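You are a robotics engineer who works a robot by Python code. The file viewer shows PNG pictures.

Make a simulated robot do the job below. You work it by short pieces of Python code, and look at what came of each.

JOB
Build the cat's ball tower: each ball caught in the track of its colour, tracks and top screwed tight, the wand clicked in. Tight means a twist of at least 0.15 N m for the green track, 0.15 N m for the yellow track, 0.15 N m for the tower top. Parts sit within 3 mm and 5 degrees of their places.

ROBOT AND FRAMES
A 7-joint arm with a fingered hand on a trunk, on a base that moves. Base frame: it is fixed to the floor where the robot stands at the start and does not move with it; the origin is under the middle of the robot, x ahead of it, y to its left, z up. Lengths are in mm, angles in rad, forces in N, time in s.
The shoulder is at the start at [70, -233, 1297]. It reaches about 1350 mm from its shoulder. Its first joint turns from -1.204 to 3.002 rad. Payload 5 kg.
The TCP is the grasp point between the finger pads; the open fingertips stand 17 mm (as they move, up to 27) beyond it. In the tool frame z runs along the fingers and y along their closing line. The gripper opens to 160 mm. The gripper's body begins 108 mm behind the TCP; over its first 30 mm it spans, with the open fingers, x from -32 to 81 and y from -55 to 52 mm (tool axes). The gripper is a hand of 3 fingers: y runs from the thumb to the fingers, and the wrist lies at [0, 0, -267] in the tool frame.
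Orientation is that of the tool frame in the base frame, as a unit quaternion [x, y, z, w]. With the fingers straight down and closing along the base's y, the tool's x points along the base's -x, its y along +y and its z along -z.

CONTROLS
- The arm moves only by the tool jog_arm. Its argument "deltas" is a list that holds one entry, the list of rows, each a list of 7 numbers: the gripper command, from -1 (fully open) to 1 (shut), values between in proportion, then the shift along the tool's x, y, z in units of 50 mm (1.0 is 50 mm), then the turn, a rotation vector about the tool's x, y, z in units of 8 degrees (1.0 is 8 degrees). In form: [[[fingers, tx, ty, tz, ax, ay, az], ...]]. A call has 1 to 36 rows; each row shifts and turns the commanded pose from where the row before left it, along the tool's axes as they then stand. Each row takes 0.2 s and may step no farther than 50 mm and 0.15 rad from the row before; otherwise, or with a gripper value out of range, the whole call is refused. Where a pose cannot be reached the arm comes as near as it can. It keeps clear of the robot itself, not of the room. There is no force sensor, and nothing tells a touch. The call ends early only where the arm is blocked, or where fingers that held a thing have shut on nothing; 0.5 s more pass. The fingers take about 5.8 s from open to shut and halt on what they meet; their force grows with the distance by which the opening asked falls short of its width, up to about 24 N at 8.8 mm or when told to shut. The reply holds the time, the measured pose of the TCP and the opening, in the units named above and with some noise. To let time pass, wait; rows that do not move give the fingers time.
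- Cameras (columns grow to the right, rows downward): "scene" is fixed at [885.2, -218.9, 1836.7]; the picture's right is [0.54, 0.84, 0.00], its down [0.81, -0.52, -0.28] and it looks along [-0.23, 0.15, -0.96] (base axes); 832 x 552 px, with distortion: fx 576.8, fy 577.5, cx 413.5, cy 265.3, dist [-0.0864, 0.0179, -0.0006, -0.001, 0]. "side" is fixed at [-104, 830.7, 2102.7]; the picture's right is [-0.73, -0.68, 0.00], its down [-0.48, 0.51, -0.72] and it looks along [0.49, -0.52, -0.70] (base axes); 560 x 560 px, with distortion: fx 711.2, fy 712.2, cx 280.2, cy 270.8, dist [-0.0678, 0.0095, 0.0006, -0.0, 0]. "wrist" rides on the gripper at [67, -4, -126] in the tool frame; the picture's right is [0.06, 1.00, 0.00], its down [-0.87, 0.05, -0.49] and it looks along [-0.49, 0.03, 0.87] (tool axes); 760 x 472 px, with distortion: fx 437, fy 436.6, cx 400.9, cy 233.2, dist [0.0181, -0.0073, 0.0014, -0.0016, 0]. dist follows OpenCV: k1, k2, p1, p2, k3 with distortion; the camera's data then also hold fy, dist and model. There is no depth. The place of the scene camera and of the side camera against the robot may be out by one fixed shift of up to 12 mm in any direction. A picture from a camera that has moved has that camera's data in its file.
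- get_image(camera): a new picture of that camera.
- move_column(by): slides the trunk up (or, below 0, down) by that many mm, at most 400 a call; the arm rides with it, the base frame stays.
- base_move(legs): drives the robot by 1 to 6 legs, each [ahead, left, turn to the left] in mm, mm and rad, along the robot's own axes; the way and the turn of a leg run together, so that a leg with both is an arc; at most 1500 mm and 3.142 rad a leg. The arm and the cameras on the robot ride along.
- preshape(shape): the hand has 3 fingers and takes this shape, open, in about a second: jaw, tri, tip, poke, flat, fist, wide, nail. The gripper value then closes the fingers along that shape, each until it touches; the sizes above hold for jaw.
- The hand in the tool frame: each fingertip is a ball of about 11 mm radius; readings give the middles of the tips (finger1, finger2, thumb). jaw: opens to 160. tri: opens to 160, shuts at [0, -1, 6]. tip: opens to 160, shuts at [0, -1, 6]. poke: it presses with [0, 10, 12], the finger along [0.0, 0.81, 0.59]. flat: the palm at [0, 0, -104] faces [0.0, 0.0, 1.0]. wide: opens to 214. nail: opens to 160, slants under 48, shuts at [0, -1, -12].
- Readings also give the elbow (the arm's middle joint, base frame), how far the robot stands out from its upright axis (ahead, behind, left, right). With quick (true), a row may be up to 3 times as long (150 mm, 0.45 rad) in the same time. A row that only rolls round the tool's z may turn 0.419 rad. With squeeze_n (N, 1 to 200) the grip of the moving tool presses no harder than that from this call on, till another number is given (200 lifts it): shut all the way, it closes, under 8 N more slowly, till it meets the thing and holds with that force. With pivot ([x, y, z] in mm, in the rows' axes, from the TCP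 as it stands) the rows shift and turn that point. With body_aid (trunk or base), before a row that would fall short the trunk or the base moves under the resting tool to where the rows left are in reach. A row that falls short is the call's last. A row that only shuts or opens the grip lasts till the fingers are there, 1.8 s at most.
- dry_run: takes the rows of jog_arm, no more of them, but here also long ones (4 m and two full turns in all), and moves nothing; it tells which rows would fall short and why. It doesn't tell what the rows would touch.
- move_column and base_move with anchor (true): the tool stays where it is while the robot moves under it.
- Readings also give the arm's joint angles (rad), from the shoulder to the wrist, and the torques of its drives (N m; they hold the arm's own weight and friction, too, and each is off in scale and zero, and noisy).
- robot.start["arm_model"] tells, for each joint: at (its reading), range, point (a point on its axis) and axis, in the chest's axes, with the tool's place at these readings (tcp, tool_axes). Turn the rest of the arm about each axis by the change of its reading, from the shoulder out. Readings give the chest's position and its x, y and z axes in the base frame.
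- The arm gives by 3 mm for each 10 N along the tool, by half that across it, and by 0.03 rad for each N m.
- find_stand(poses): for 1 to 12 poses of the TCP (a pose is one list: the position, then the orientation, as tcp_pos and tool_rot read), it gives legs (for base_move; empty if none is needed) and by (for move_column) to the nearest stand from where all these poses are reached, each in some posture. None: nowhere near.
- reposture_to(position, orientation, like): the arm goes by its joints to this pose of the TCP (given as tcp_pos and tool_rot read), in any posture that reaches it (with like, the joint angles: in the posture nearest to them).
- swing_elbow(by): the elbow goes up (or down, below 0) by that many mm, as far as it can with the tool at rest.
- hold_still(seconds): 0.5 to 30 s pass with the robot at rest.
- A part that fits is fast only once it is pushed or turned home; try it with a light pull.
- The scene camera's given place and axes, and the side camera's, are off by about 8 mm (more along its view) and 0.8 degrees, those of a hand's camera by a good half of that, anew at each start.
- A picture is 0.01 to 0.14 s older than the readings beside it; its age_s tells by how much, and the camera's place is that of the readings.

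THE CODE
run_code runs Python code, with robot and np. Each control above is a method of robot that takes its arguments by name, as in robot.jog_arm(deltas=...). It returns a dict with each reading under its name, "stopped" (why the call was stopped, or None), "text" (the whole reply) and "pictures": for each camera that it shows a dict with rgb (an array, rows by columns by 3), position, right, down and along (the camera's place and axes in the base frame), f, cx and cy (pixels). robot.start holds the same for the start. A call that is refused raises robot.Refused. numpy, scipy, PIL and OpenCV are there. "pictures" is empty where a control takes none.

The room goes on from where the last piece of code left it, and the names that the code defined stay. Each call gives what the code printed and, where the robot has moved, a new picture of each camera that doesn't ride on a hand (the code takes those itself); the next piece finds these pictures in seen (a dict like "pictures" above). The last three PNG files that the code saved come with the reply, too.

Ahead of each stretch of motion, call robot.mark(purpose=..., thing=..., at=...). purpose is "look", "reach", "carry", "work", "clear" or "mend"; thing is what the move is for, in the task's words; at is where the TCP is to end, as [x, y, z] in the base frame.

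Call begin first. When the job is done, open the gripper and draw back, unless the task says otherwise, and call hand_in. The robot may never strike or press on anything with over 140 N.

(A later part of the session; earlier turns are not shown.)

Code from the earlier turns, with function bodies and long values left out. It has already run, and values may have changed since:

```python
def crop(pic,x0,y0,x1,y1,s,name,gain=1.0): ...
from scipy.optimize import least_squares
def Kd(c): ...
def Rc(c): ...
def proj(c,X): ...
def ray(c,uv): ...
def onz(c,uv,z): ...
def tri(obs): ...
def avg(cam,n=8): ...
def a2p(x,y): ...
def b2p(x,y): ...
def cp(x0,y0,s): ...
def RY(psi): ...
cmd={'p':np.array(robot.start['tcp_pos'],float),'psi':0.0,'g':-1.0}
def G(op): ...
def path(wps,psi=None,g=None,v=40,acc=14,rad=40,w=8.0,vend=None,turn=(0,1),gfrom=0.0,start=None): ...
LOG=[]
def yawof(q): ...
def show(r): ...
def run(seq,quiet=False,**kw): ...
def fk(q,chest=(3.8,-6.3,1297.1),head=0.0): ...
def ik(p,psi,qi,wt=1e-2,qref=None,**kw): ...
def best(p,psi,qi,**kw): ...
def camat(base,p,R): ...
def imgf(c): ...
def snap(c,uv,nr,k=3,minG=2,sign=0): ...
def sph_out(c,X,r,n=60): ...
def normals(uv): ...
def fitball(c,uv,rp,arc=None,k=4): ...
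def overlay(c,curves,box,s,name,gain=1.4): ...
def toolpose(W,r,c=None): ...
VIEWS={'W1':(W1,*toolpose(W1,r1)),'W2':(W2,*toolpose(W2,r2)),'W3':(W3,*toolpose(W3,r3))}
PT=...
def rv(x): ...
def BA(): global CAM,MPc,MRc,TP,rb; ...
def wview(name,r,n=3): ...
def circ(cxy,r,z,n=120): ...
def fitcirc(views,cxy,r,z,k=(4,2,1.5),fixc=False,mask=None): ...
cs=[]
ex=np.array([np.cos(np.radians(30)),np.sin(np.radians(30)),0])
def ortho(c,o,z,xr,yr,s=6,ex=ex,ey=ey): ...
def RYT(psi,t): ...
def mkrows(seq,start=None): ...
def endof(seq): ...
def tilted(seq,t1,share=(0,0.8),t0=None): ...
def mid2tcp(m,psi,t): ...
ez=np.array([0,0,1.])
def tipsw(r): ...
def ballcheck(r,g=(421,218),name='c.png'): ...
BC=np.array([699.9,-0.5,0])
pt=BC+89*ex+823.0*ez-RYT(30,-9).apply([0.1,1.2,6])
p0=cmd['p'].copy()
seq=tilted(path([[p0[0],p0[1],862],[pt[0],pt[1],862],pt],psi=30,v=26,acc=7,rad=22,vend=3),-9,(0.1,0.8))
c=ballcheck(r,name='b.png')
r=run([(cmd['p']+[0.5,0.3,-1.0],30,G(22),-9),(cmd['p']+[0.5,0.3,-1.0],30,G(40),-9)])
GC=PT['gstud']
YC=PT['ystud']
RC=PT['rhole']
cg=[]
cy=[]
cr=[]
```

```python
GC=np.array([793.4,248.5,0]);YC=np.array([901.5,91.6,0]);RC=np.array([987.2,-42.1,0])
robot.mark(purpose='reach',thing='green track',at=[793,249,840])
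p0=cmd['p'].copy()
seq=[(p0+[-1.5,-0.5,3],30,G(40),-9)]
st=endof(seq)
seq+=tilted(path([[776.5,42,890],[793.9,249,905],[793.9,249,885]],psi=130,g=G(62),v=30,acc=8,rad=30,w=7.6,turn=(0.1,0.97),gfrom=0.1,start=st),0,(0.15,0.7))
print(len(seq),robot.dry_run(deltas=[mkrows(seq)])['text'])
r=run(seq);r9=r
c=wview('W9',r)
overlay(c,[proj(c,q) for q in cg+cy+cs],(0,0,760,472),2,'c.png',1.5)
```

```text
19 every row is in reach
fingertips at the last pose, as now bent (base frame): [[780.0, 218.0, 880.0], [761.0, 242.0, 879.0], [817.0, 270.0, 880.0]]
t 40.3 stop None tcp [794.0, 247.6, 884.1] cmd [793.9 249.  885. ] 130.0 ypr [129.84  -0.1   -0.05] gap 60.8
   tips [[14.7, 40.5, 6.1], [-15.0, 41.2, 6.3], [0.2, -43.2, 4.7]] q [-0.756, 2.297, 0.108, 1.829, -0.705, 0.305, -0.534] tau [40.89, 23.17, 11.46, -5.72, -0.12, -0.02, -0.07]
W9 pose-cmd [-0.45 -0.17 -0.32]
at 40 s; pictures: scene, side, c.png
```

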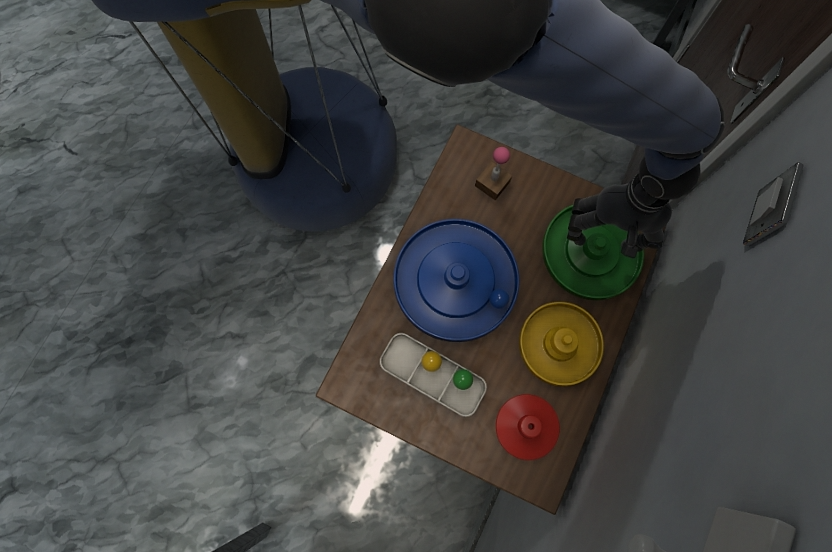

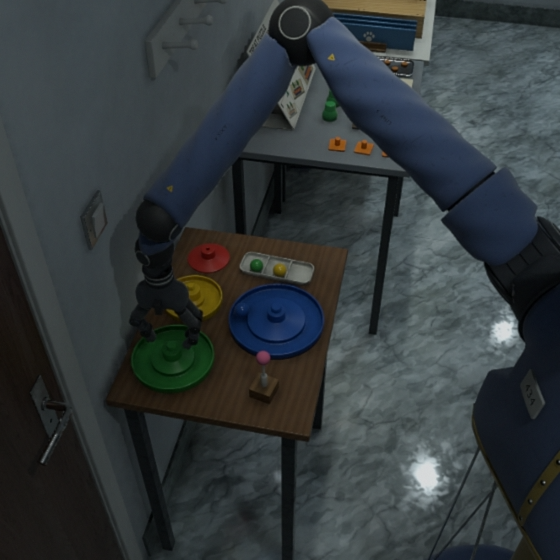

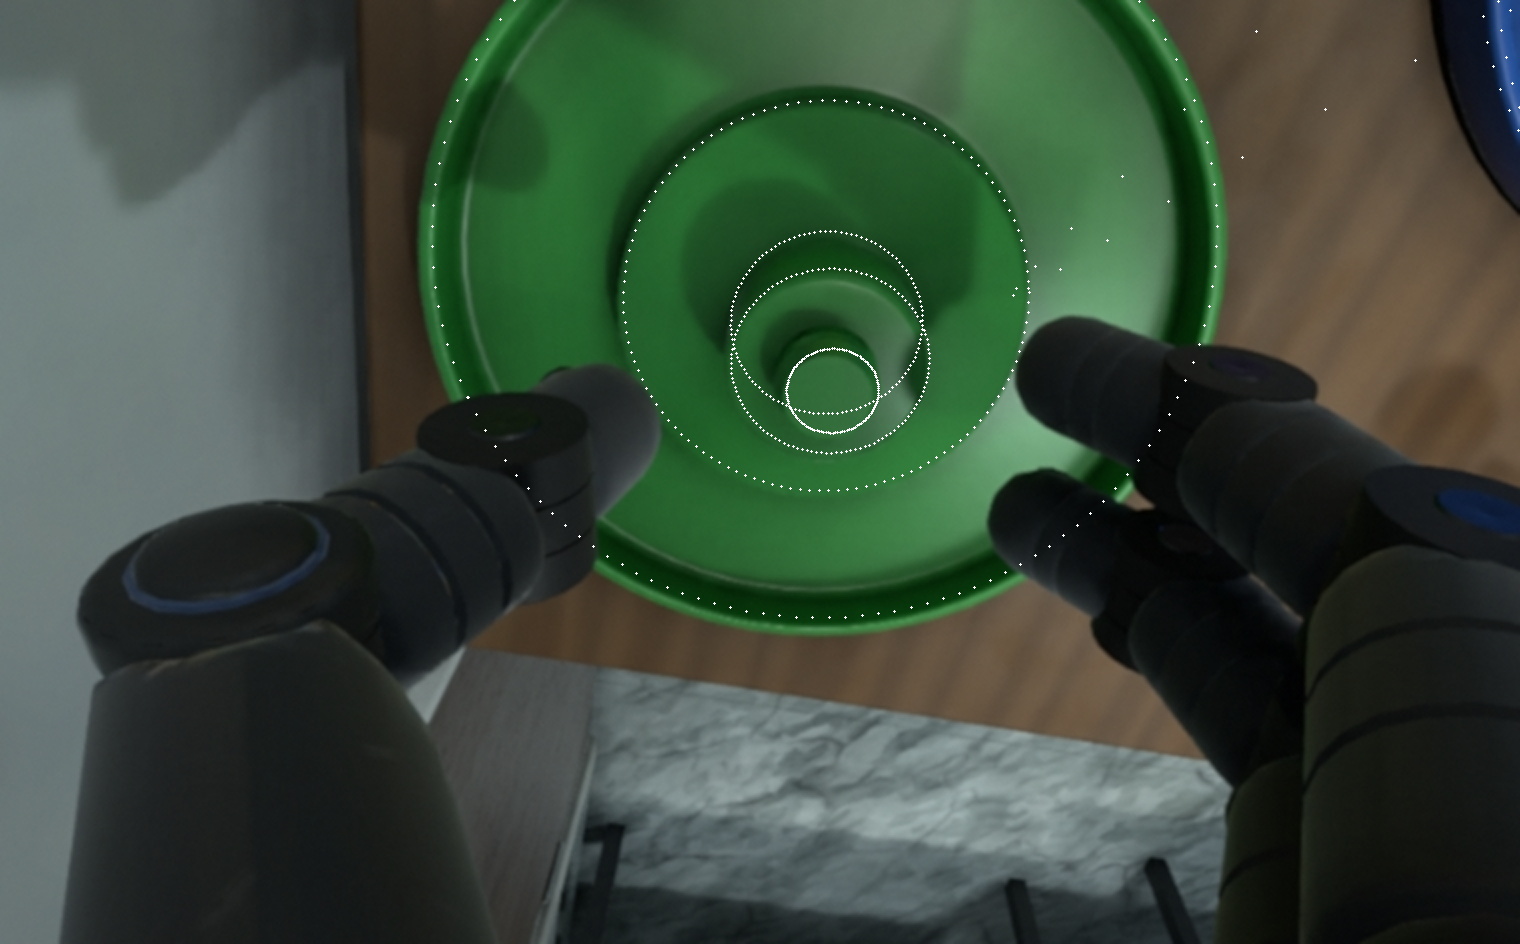

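```python
def fixedcam(name,n=6):
    a=avg({'S':'scene','D':'side'}[name[0]],n);b=CAM[name[0]+'0'];c=dict(b);c['rgb']=a['rgb'];c['rgbf']=a['rgbf'];CAM[name]=c;return c
def rimfit(c,cxy,r,z,k=(3,1.5,1.2),free='r',arc=None,ret=False):
    x=np.array([*cxy[:2],r if free=='r' else z],float)
    g=lambda y:(y[2],z) if free=='r' else ((r,y[2]) if free=='z' else (r,z))
    for kk in k:
        rr,zz=g(x);X=circ(x[:2],rr,zz,180);o=proj(c,X);e,ok=snap(c,o,normals(o),kk)
        ok&=((X-c['position'])@c['along'])/np.linalg.norm(X-c['position'],axis=1)>0.62
        if arc is not None: ok&=arc(e)
        e=e[ok]
        def f(y):
            rr,zz=g(y);return (np.linalg.norm(onz(c,e,zz)[:,:2]-y[:2],axis=1)-rr)*c['f']/np.linalg.norm(c['position']-[*y[:2],zz])
        s=least_squares(f,x,loss='cauchy',f_scale=.3);x=s.x
    if ret: return x,e[np.abs(s.fun)<.7]
    return x,round(float(np.median(np.abs(s.fun))),2),int((np.abs(s.fun)<.5).sum())
fixedcam('S2');fixedcam('D2')
for v in ['S0','S2','D0','D2']: print(v,rimfit(CAM[v],BC,69.2,813.8,k=(1.5,1.2)),rimfit(CAM[v],BC,113.4,814.3,k=(1.5,1.2)))
print(rimfit(CAM['W9'],GC,49.2,813.8),rimfit(CAM['W9'],GC,95.8,817.5,k=(2,1.5)),rimfit(CAM['W9'],GC,9.2,858))
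def yv(psi): return np.array([-np.sin(np.radians(psi)),np.cos(np.radians(psi)),0])
p=GC-0.7*yv(130)+840*ez+[0.4,0.3,0]
seq=path([p],g=G(52),v=12,acc=6,vend=3)+[(p,130,1.0)]
r=run(seq,squeeze_n=15);r10=r
c=wview('W10',r)
overlay(c,[proj(c,q) for q in cg],(0,0,760,472),2,'c.png',1.5)
print(rimfit(c,GC,49.2,813.8),rimfit(c,GC,95.8,817.5,k=(3,1.5)),rimfit(c,GC,9.2,858))
```

```text
S0 (array([699.29,  -0.01,  69.06]), 0.17, 128) (array([700.02,  -0.61, 113.22]), 0.16, 140)
S2 (array([699.62,  -0.12,  68.83]), 0.13, 140) (array([699.97,  -0.63, 113.19]), 0.15, 139)
D0 (array([700.08,  -0.46,  69.54]), 0.13, 175) (array([700.3 ,  -0.42, 113.34]), 0.19, 146)
D2 (array([700.1 ,  -0.44,  69.56]), 0.13, 167) (array([700.32,  -0.32, 113.38]), 0.19, 146)
(array([793.27, 249.59,  50.04]), 0.3, 97) (array([792.96, 250.54,  95.04]), 0.19, 90) (array([792.6 , 249.78,   9.29]), 0.26, 108)
t 43.5 stop None tcp [792.2, 248.9, 839.3] cmd [794.3 249.2 840. ] 130 ypr [129.84  -0.1   -0.05] gap 35.9
   tips [[14.8, 25.5, 6.2], [-15.0, 25.7, 6.1], [-0.4, -32.3, 4.8]] q [-0.846, 2.293, 0.129, 1.806, -0.661, 0.264, -0.529] tau [41.19, 22.03, 12.04, -6.94, -0.13, 0.3, -0.11]
W10 pose-cmd [-2.38  0.29 -0.44]
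(array([793.16, 248.21,  49.32]), 0.27, 48) (array([793.74, 248.29,  94.92]), 0.44, 31) (array([792.86, 249.29,   9.4 ]), 0.29, 31)
at 44 s; pictures: scene, side, c.png
```

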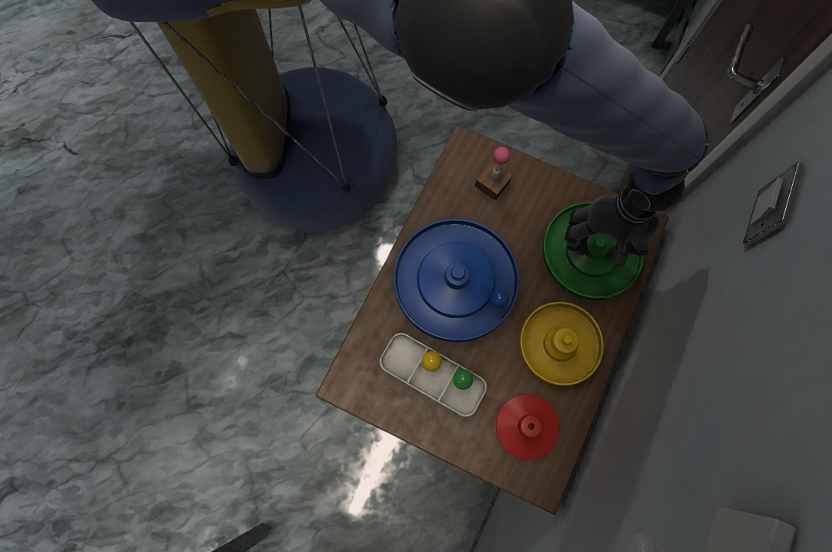

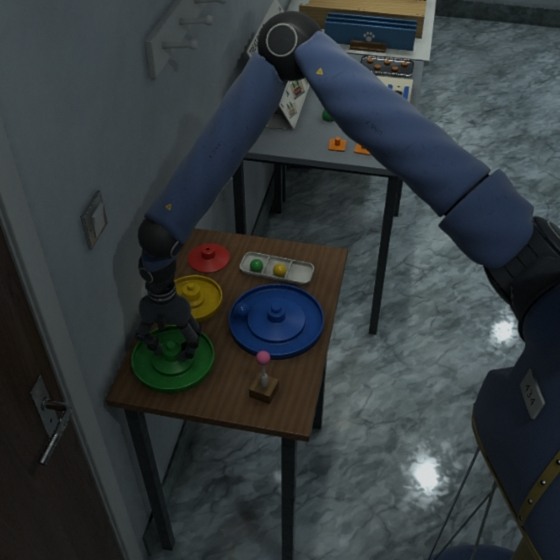

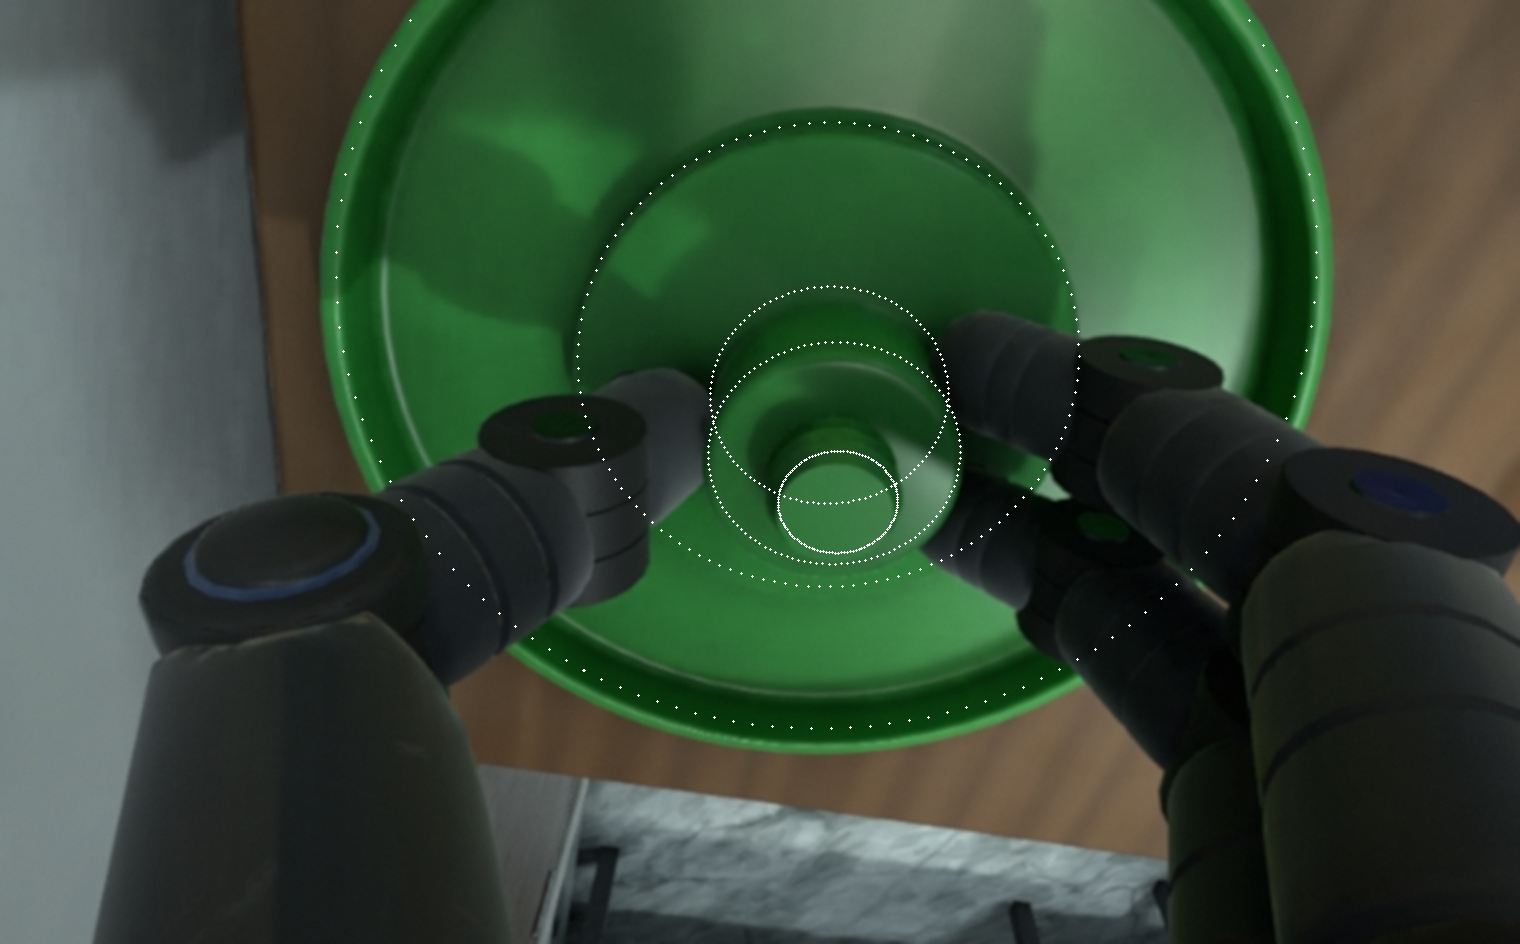

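```python
robot.mark(purpose='carry',thing='green track',at=[700,0,890])
p0=cmd['p'].copy()
pt=BC+1.3*yv(250)
seq=path([[p0[0],p0[1],918],pt+922*ez,pt+904*ez],psi=250,v=22,acc=6,rad=28,w=7.5,turn=(0.15,0.95),vend=3)
print(len(seq));t=robot.dry_run(deltas=[mkrows(seq)])['text'];print(t)
assert t.startswith('every')
r=run(seq);r11=r;print(r['text'])
c=wview('W11',r);fixedcam('S3');fixedcam('D3')
def posefit(c,circles,x0,k=(5,2.5,1.5),mask=None,free=(0,1,2,3,4)):
    """part in the tool frame: x,y,z of its bottom centre, tilts (deg)"""
    C=camat(c,MPc,MRc);x=np.array(x0,float);free=list(free)
    def pc(x):
        R=rv([x[3],x[4],0])@np.diag([1,-1,-1.]);return camat(c,R.T@(MPc-x[:3]),R.T@MRc)
    for kk in k:
        E=[];cc=pc(x)
        for r_,h in circles:
            o=proj(cc,circ((0,0),r_,h,240 if r_>30 else 90));e,ok=snap(cc,o,normals(o),kk,minG=4)
            if mask is not None: ok&=mask(e)
            E.append(e[ok])
        def f(y):
            xx=x.copy();xx[free]=y;cc=pc(xx)
            return np.concatenate([(np.linalg.norm(onz(cc,e,h)[:,:2],axis=1)-r_)*2.5 for e,(r_,h) in zip(E,circles) if len(e)])
        s=least_squares(f,x[free],loss='cauchy',f_scale=.4);x[free]=s.x
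    return x,np.median(np.abs(s.fun)),pc(x)
GM=[(96.0,17.5),(49.3,13.8),(9.3,58)]
for v in ['W10','W11']:
    x,e,cc=posefit(CAM[v],GM,[-1.5,-1.3,38.5,0,0]);print(v,x,e)
overlay(cc,[proj(cc,circ((0,0),a,b)) for a,b in GM],(0,0,760,472),2,'c.png',1.5)
overlay(CAM['D3'],[],(215,220,340,365),8,'b.png',1.8)
overlay(CAM['S3'],[],(380,190,540,350),7,'a.png',1.5)
```

```text
26
every row is in reach
fingertips at the last pose, as now bent (base frame): [[729.0, 4.0, 897.0], [719.0, -25.0, 897.0], [669.0, 9.0, 898.0]]
t 49.1 stop None tcp [700.1, -2.4, 903.6] cmd [701.1  -0.9 904. ] 250.0 ypr [-110.36    0.22   -0.29] gap 35.3
   tips [[14.8, 25.5, 6.2], [-15.7, 25.9, 6.5], [0.5, -30.7, 3.9]] q [-0.267, 2.314, -0.604, 2.217, -0.459, 0.145, -2.768] tau [21.7, 34.55, 9.04, -5.61, -0.08, 0.22, -0.12]
time: 49.1
tcp_pos: [700.1, -2.4, 903.6]
tool_rot: [0.821, 0.571, -0.003, 0.001]
finger_gap: 35.3
shape: jaw
fingertips: [[14.8, 25.5, 6.2], [-15.7, 25.9, 6.5], [0.5, -30.7, 3.9]]
joint angles: [-0.267, 2.314, -0.604, 2.217, -0.459, 0.145, -2.768]
joint torques: [21.7, 34.55, 9.04, -5.61, -0.08, 0.22, -0.12]
elbow: [590.1, -186.4, 1639.6]
joints allow a turn about the tool's z of: [5.76, -0.175]
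trunk travel left (down, up): [-687.0, 253.0]
robot x, y, heading: [-71.7, 6.3, 0.992]
stands out: [501.0, 280.0, 280.0, 763.0]
chest position: [-63.9, 5.8, 1295.8]
chest axes: [[0.5443, 0.8389, -0.0023], [-0.8389, 0.5443, 0.0058], [0.0061, -0.0012, 1.0]]
W11 pose-cmd [-1.79 -0.81 -0.64]
W10 [-1.44 -0.52 40.75  0.32 -0.36] 0.2609324732769025
W11 [-1.13 -0.61 40.9   0.65  0.31] 0.3042244644400416
at 49 s; pictures: scene, side, c.png, b.png, a.png
```

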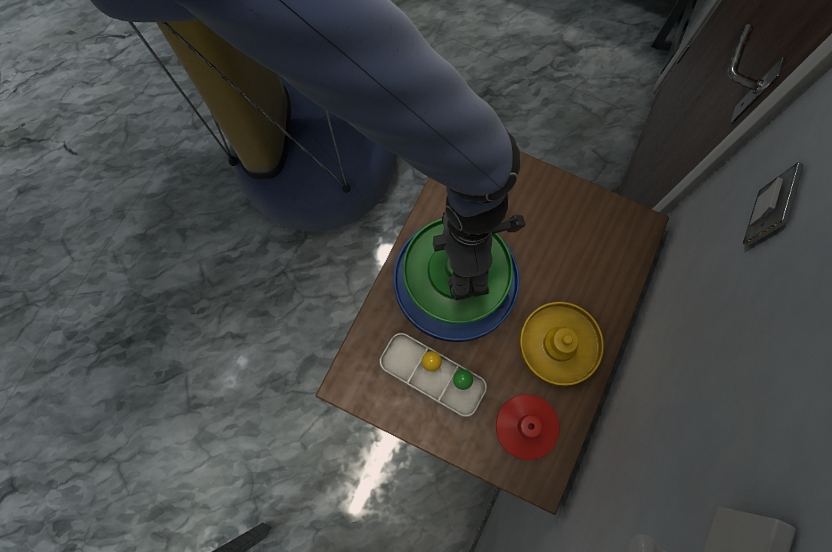

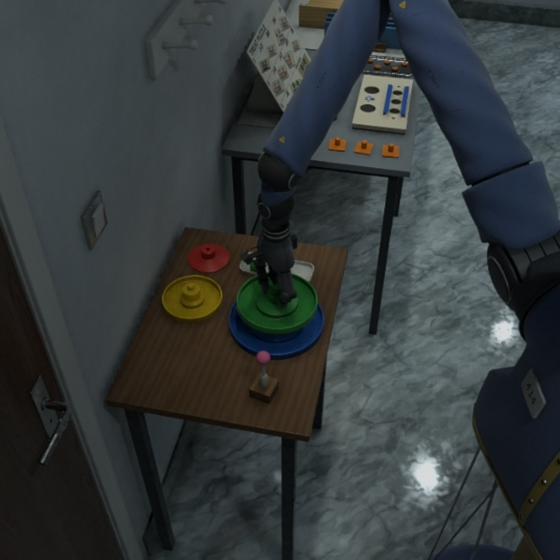

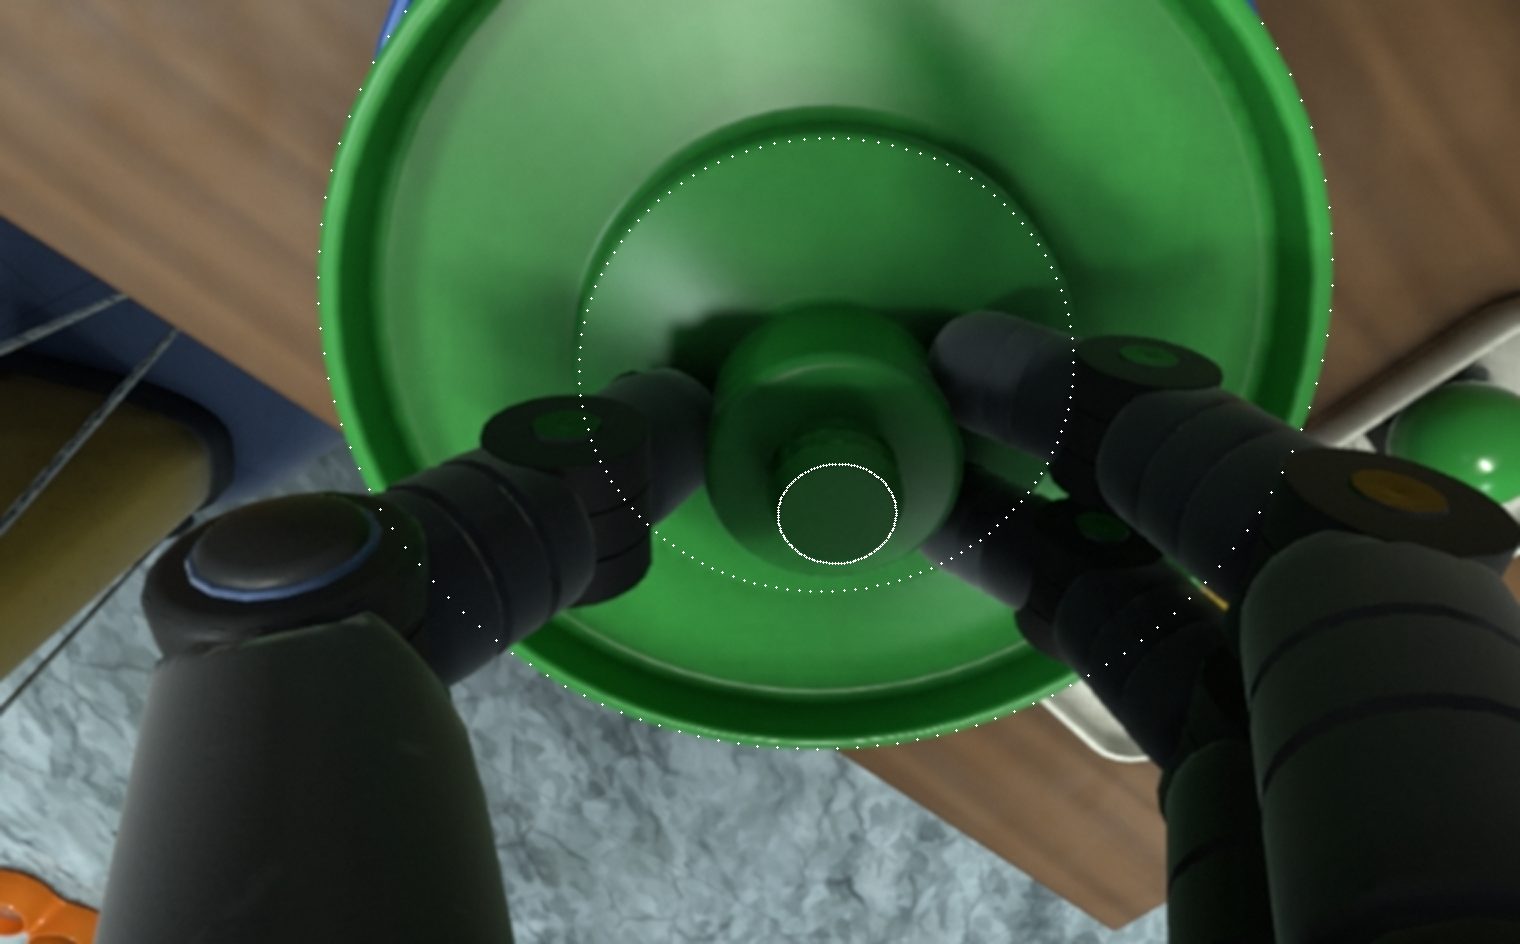

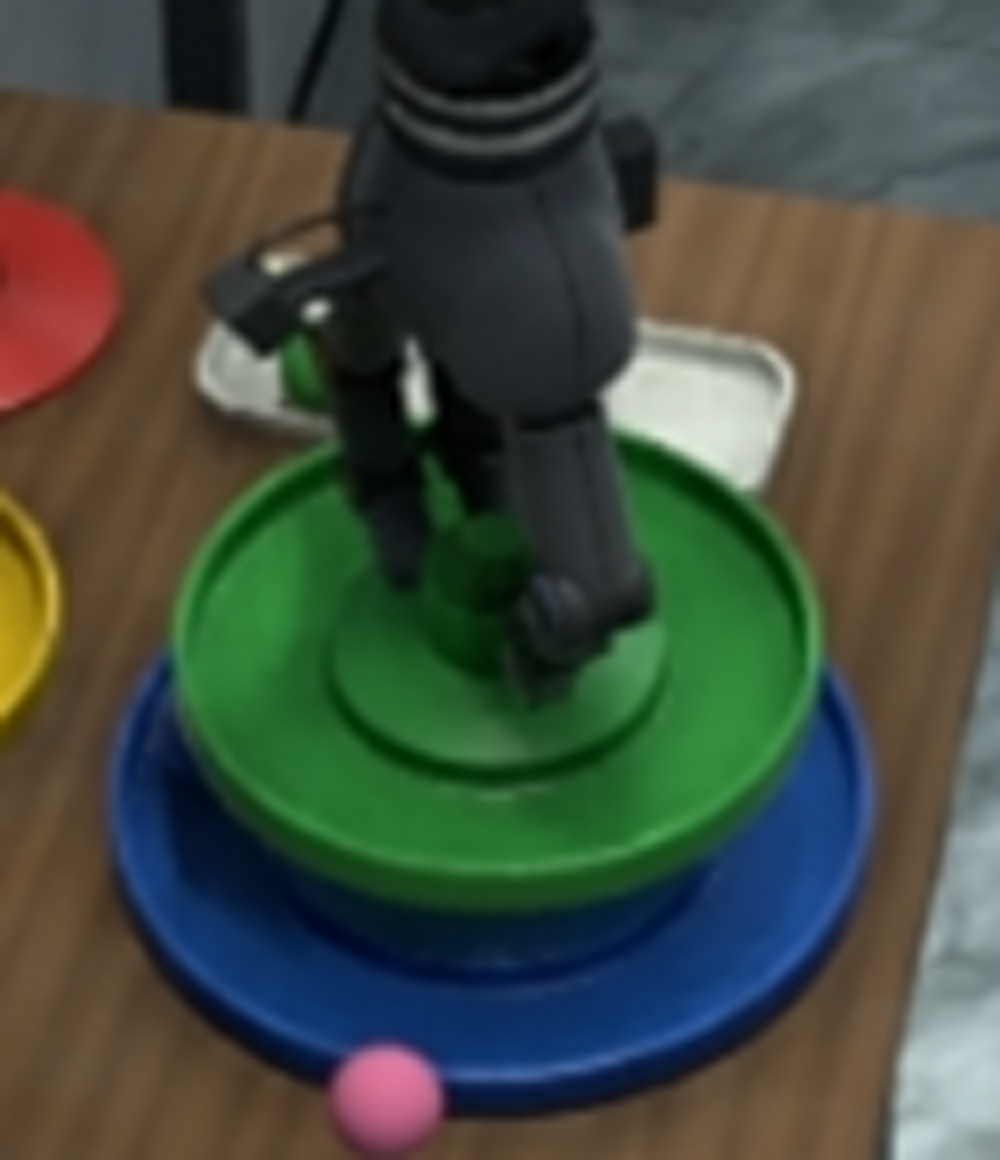

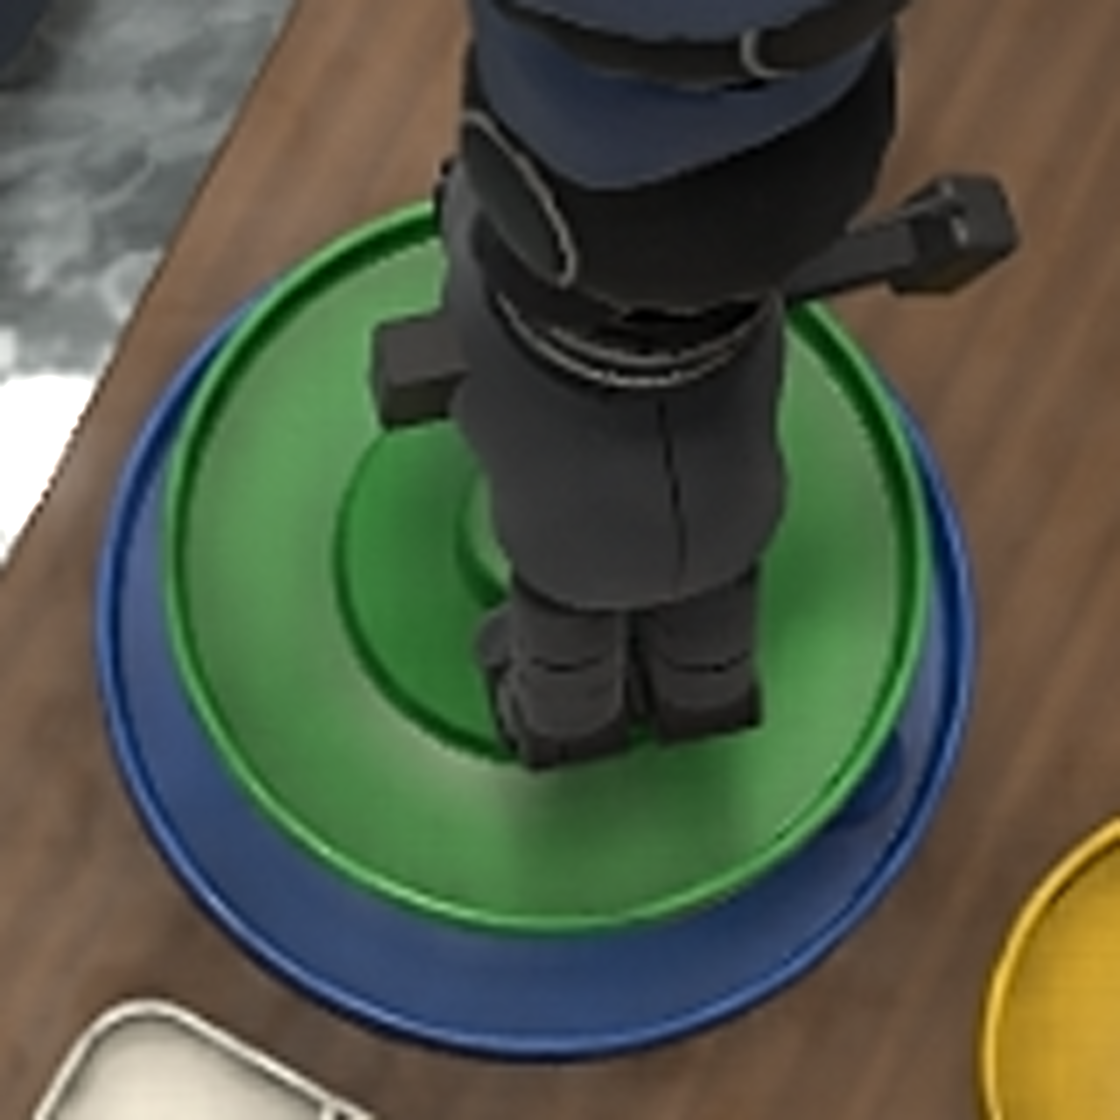

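```python
def trackpos(vs,cxy,z0,model):
    out=[]
    for r_,h in model:
        x,e=fitcirc(vs,cxy,r_,z0+h,k=(1.5,1.5,1.2,1.2));out.append([x[0],x[1],x[3]-h,x[2],e])
    return np.array(out)
GF=[(49.2,13.9),(93.2,14.2)];BF=[(69.2,13.9),(113.3,14.2)];YF=[(29.5,13.9),(73.3,14.2)]
print('green start',trackpos(['S0','D0'],GC,800,GF))
print('blue',trackpos(['S2','D2'],BC,800,BF))
print('green now',trackpos(['S3','D3'],[698.5,-2.5],863,GF))
p,R=VIEWS['W11'][1:];print(p+R@[-1.13,-.61,40.9],R[:,2])
print([l[1]['joint torques'][6] for l in LOG])
```

```text
green start [[793.34 248.62 800.    49.22   0.15]
 [793.87 248.58 800.04  93.17   0.18]]
blue [[699.15   0.24 801.13  69.43   0.14]
 [700.1   -0.51 800.14 113.24   0.17]]
green now [[698.85  -2.17 865.07  49.42   0.17]
 [699.52  -2.73 864.61  92.69   0.32]]
[698.21  -2.69 862.46] [-0. -0. -1.]
[0.1, -0.01, 0.02, -0.22, -0.04, 0.06, 0.02, -0.02, 0.12, -0.07, -0.11, -0.12]
at 49 s; pictures: none, as the robot has not moved
```

```python
SIG=np.array([1,1,.8,.8,.2,.2,.08])
def force(r,base):
    q=np.array(r['joint angles']);t,R,ps,ax=fk(q,chest=(-64,5,1296),head=0.993)
    J=np.cross(ax,(t-ps)/1000);d=-(np.array(r['joint torques'])-np.array(base))
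    A=np.c_[J,ax[:,2]]/SIG[:,None]
    return np.linalg.lstsq(A,d/SIG,rcond=None)[0]
def inhand(r,model,x0,name=None,n=2,**kw):
    W=avg('wrist',n);p,R=toolpose(W,r);c=camat(W,p+R@MPc,R@MRc);CAM['Wlast']=c
    x,e,cc=posefit(c,model,x0,**kw)
    print('   in hand',x,round(e,2),'world',p+R@x[:3],'pose-cmd',p-cmd['p'])
    if name: overlay(cc,[proj(cc,circ((0,0),a,b)) for a,b in model],(0,0,760,472),2,name,1.5)
    return x
xg=np.array([-1.13,-.61,40.9,.65,.31]);tb=np.array(r11['joint torques'])
p0=cmd['p']+[1.0,2.2,0]
r=run([(p0-z*ez,250,1.0) for z in (1.5,3.5,6,8.5,11)]);print(force(r,tb));inhand(r,GM,xg,'c.png')
fixedcam('S3',3);fixedcam('D3',3);print(trackpos(['S3','D3'],BC,853,GF))
```

```text
t 50.4 stop None tcp [700.4, 0.6, 892.0] cmd [702.1   1.3 893. ] 250 ypr [-110.04   -0.09    0.07] gap 35.3
   tips [[15.4, 25.1, 5.4], [-15.7, 25.9, 6.5], [-0.4, -31.0, 4.7]] q [-0.286, 2.297, -0.593, 2.211, -0.457, 0.12, -2.773] tau [21.45, 34.03, 8.2, -6.71, -0.33, -0.09, -0.08]
[-1.37  0.67  1.78  0.04]
   in hand [-0.69 -0.62 41.71  0.41  0.99] 0.45 world [699.11   0.46 850.53] pose-cmd [-2.28 -0.46 -0.75]
[[699.25   0.23 854.79  50.2    0.22]
 [700.4   -0.38 852.48  92.92   0.23]]
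at 50 s; pictures: scene, side, c.png
```

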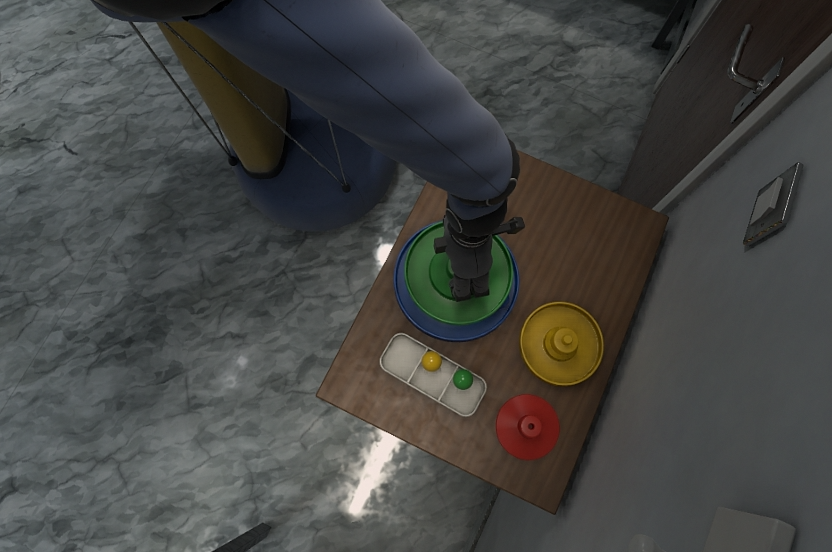

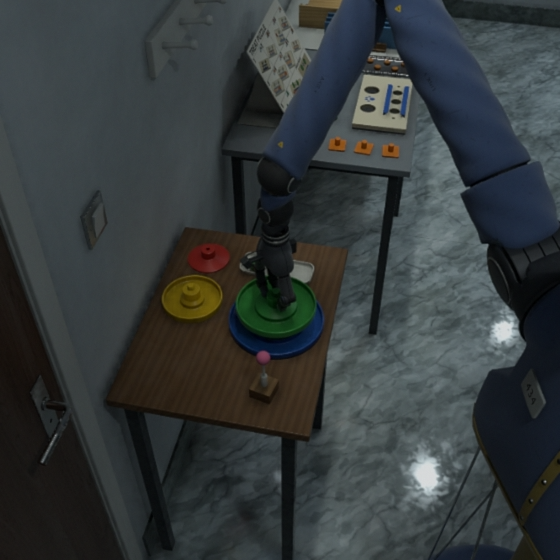

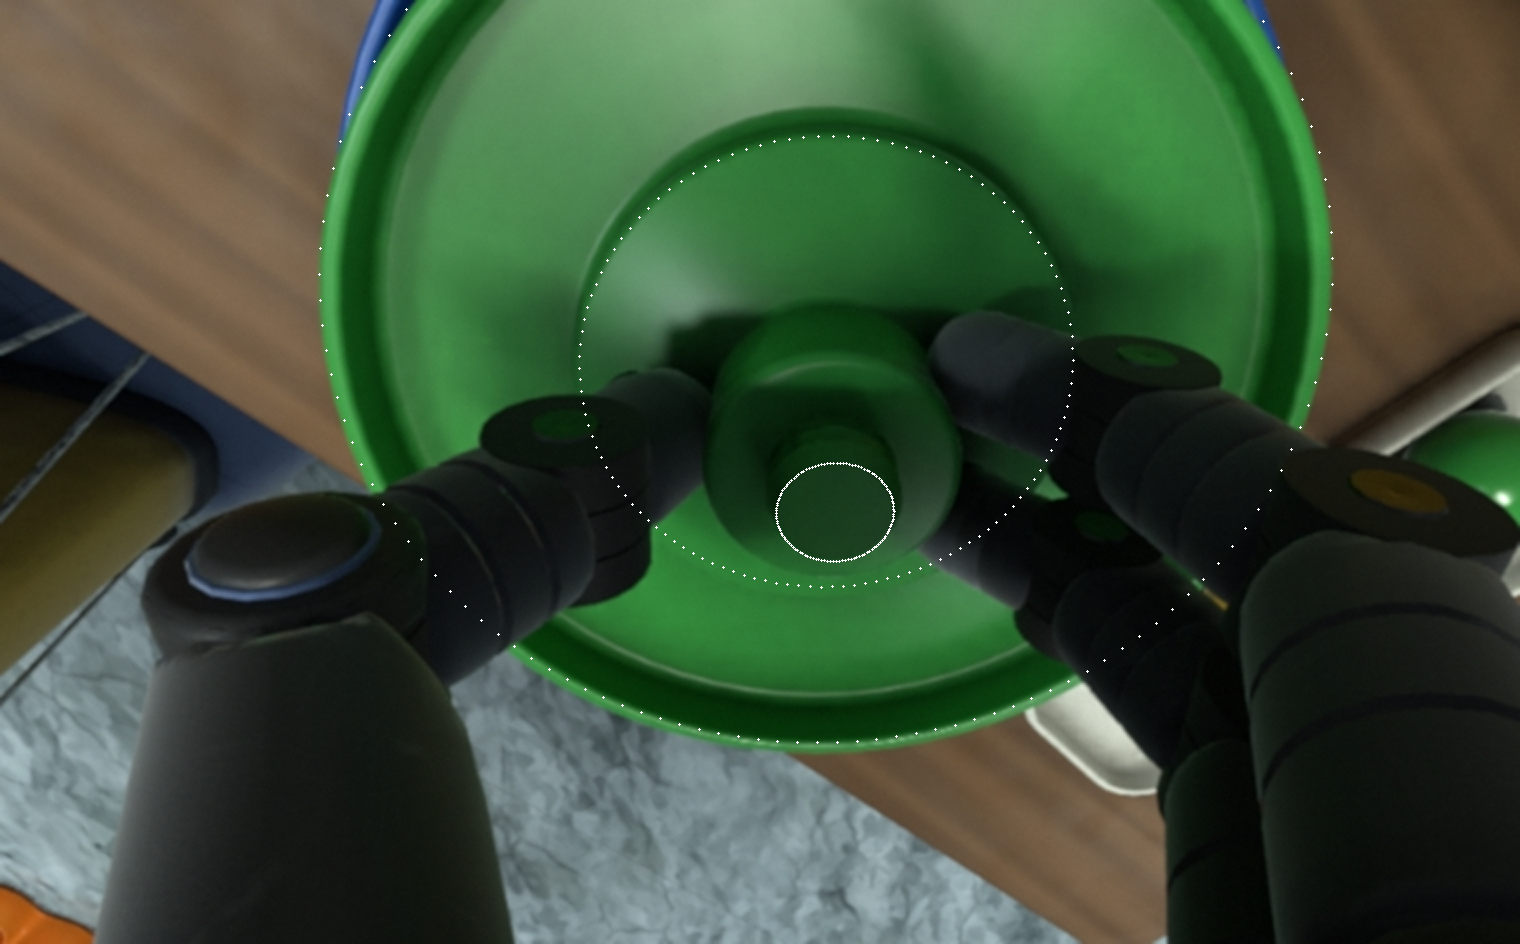

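```python
robot.mark(purpose='work',thing='green track',at=[700,0,884])
def silh(c,col,guess,k=6):
    """outer outline by hue, along the normals of a guessed outline"""
    im=imgf(c);s=im.sum(2)+8
    ch={'g':(im[...,1]-np.maximum(im[...,0],im[...,2]))/s,'y':(np.minimum(im[...,0],im[...,1]*1.25)-im[...,2])/s,'r':(im[...,0]-im[...,1])/s,'b':(im[...,2]-im[...,0])/s}[col]*400
    cc=dict(c);cc['rgbf']=np.repeat(ch[...,None],3,2).astype(np.float32)
    return snap(cc,guess,normals(guess),k,minG=25,sign=-1)
def partcam(c,x):
    R=rv([x[3],x[4],0])@np.diag([1,-1,-1.]);return camat(c,R.T@(MPc-x[:3]),R.T@MRc)
def posefit(c,circles,x0,k=(4,2,1.5),col='g',free=(0,1,2,3,4)):
    x=np.array(x0,float);free=list(free)
    for kk in k:
        E=[];cc=partcam(c,x)
        for i,(r_,h) in enumerate(circles):
            o=proj(cc,circ((0,0),r_,h,240 if i==0 else 90));e,ok=silh(c,col,o,kk+2) if i==0 else snap(cc,o,normals(o),kk,minG=3)
            E.append(e[ok])
        def f(y):
            xx=x.copy();xx[free]=y;cc=partcam(c,xx)
            return np.concatenate([(np.linalg.norm(onz(cc,e,h)[:,:2],axis=1)-r_)*2.5 for e,(r_,h) in zip(E,circles) if len(e)])
        s=least_squares(f,x[free],loss='cauchy',f_scale=.5);x[free]=s.x
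    return x,np.median(np.abs(s.fun)),partcam(c,x)
GM=[(95.8,17.5),(49.3,13.8),(9.3,58)]
for v in ['W10','W11','Wlast']: print(posefit(CAM[v],GM,xg)[:2])
p0=cmd['p'].copy()
r=run([(p0-z*ez,250,1.0) for z in (1.2,2.5)]);print(force(r,tb));inhand(r,GM,xg,'c.png')
fixedcam('S3',3);fixedcam('D3',3);print(trackpos(['S3','D3'],BC,851,GF))
```

```text
(array([-1.36, -0.58, 40.39,  0.3 , -0.32]), np.float64(0.3168455653689861))
(array([-0.96, -0.58, 40.55,  0.66,  0.33]), np.float64(0.4419189405114743))
(array([-0.59, -0.71, 41.82,  0.49,  1.19]), np.float64(0.45819417941334706))
t 50.9 stop None tcp [700.4, 0.6, 891.8] cmd [702.1   1.3 890.5] 250 ypr [-110.04   -0.25    0.04] gap 35.1
   tips [[15.4, 25.1, 5.4], [-14.8, 26.0, 6.1], [-0.4, -31.0, 4.7]] q [-0.288, 2.295, -0.592, 2.211, -0.457, 0.119, -2.773] tau [19.26, 32.7, 7.12, -3.76, -0.29, 0.12, 0.15]
[0.18 0.59 6.15 0.26]
   in hand [-0.68 -0.78 41.57  0.6   1.16] 0.42 world [699.02   0.52 850.43] pose-cmd [-2.3  -0.45  1.51]
[[699.88   0.18 853.63  49.77   0.19]
 [700.41  -0.39 852.47  92.94   0.22]]
at 51 s; pictures: scene, side, c.png
```

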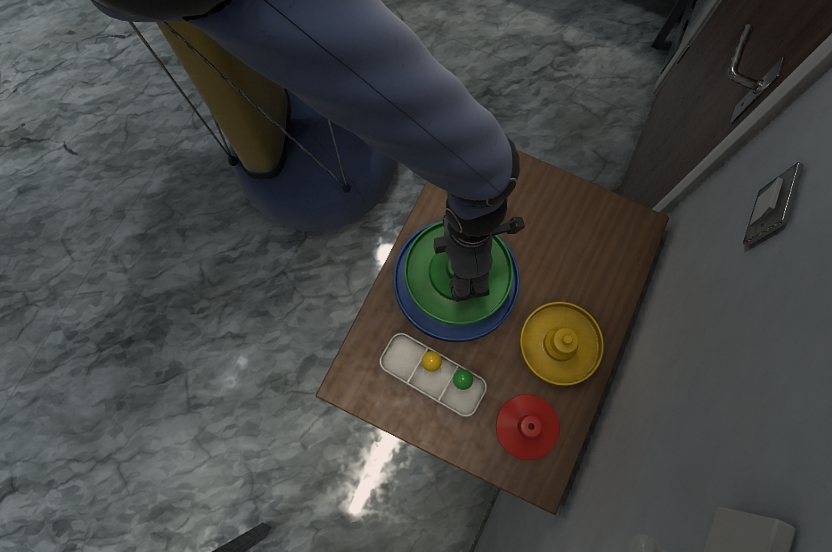

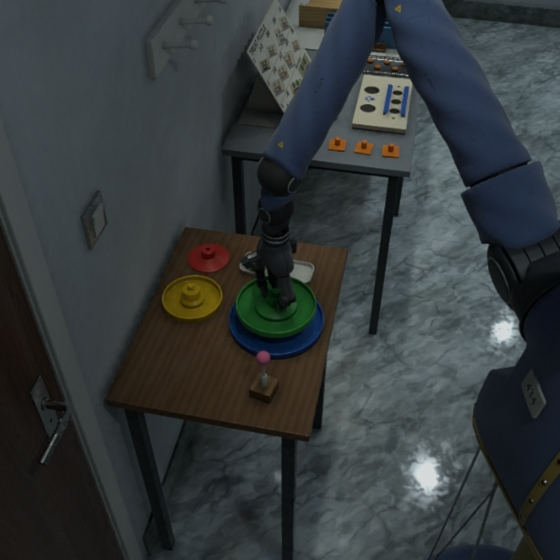

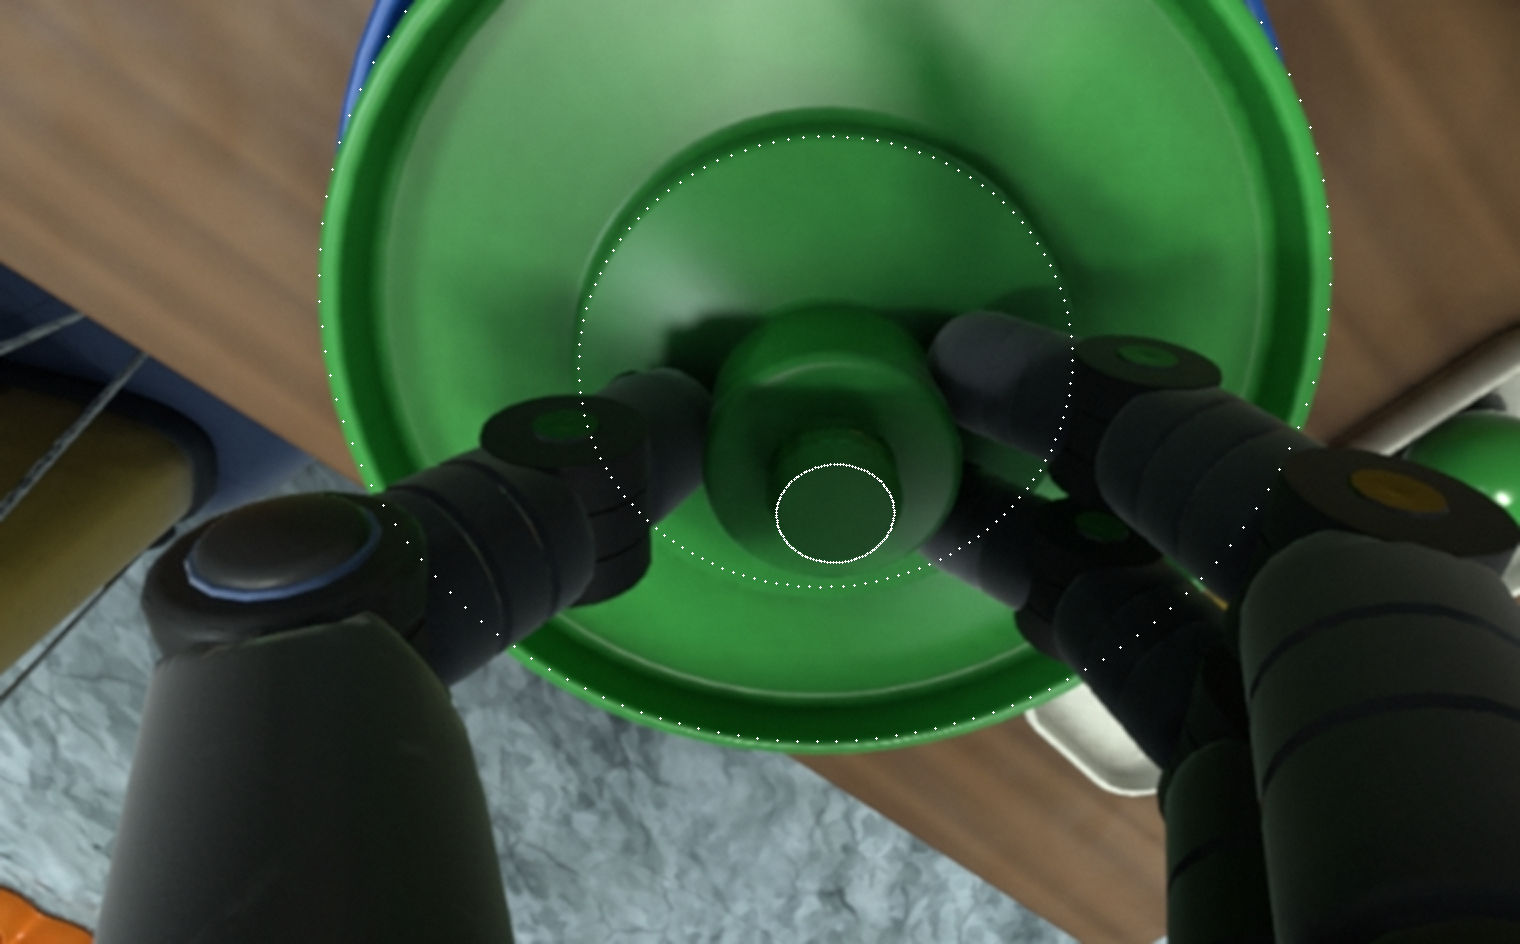

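```python
def screw(dpsi,dz,ecc,g=1.0,step=8.4,shift=(0,0)):
    n=int(np.ceil(abs(dpsi)/step));ps0=cmd['psi'];e=np.array([ecc[0],ecc[1],0]);ax=cmd['p']+RY(ps0).apply(e)
    return [(ax+np.array([shift[0],shift[1],-dz])*i/n-RY(ps0-dpsi*i/n).apply(e),ps0-dpsi*i/n,g) for i in range(1,n+1)]
def status(r,model,z0):
    print('   F',force(r,tb));fixedcam('S3',2);fixedcam('D3',2)
    print('   part',trackpos(['S3','D3'],BC,z0,model).tolist().__repr__()[:0],trackpos(['S3','D3'],BC,z0,model)[-1],'blue',rimfit(CAM['S3'],BC,113.3,814.3,k=(1.5,1.2),free='n')[0][:2])
r=run(screw(100,1.1,(-0.7,-0.8)));status(r,GF,851.5)
inhand(r,GM,xg,'c.png')
```

```text
t 53.7 stop None tcp [699.9, -0.1, 889.7] cmd [701.3  -0.2 889.4] 150.0 ypr [150.09  -0.33  -0.09] gap 35.1
   tips [[15.4, 25.1, 5.4], [-14.9, 25.1, 6.4], [0.2, -31.4, 4.7]] q [-0.164, 2.171, -0.571, 2.208, -0.646, 0.094, -1.068] tau [18.02, 36.68, 7.16, -3.48, -1.05, 0.3, -0.02]
   F [1.11 2.94 0.35 0.09]
   part  [700.64   0.99 852.91  93.39   0.23] blue [700.53  -0.71]
   in hand [-0.72 -0.89 41.65  0.18  1.06] 0.35 world [699.93   2.01 848.05] pose-cmd [-1.46  1.05  0.3 ]
at 54 s; pictures: scene, side, c.png
```

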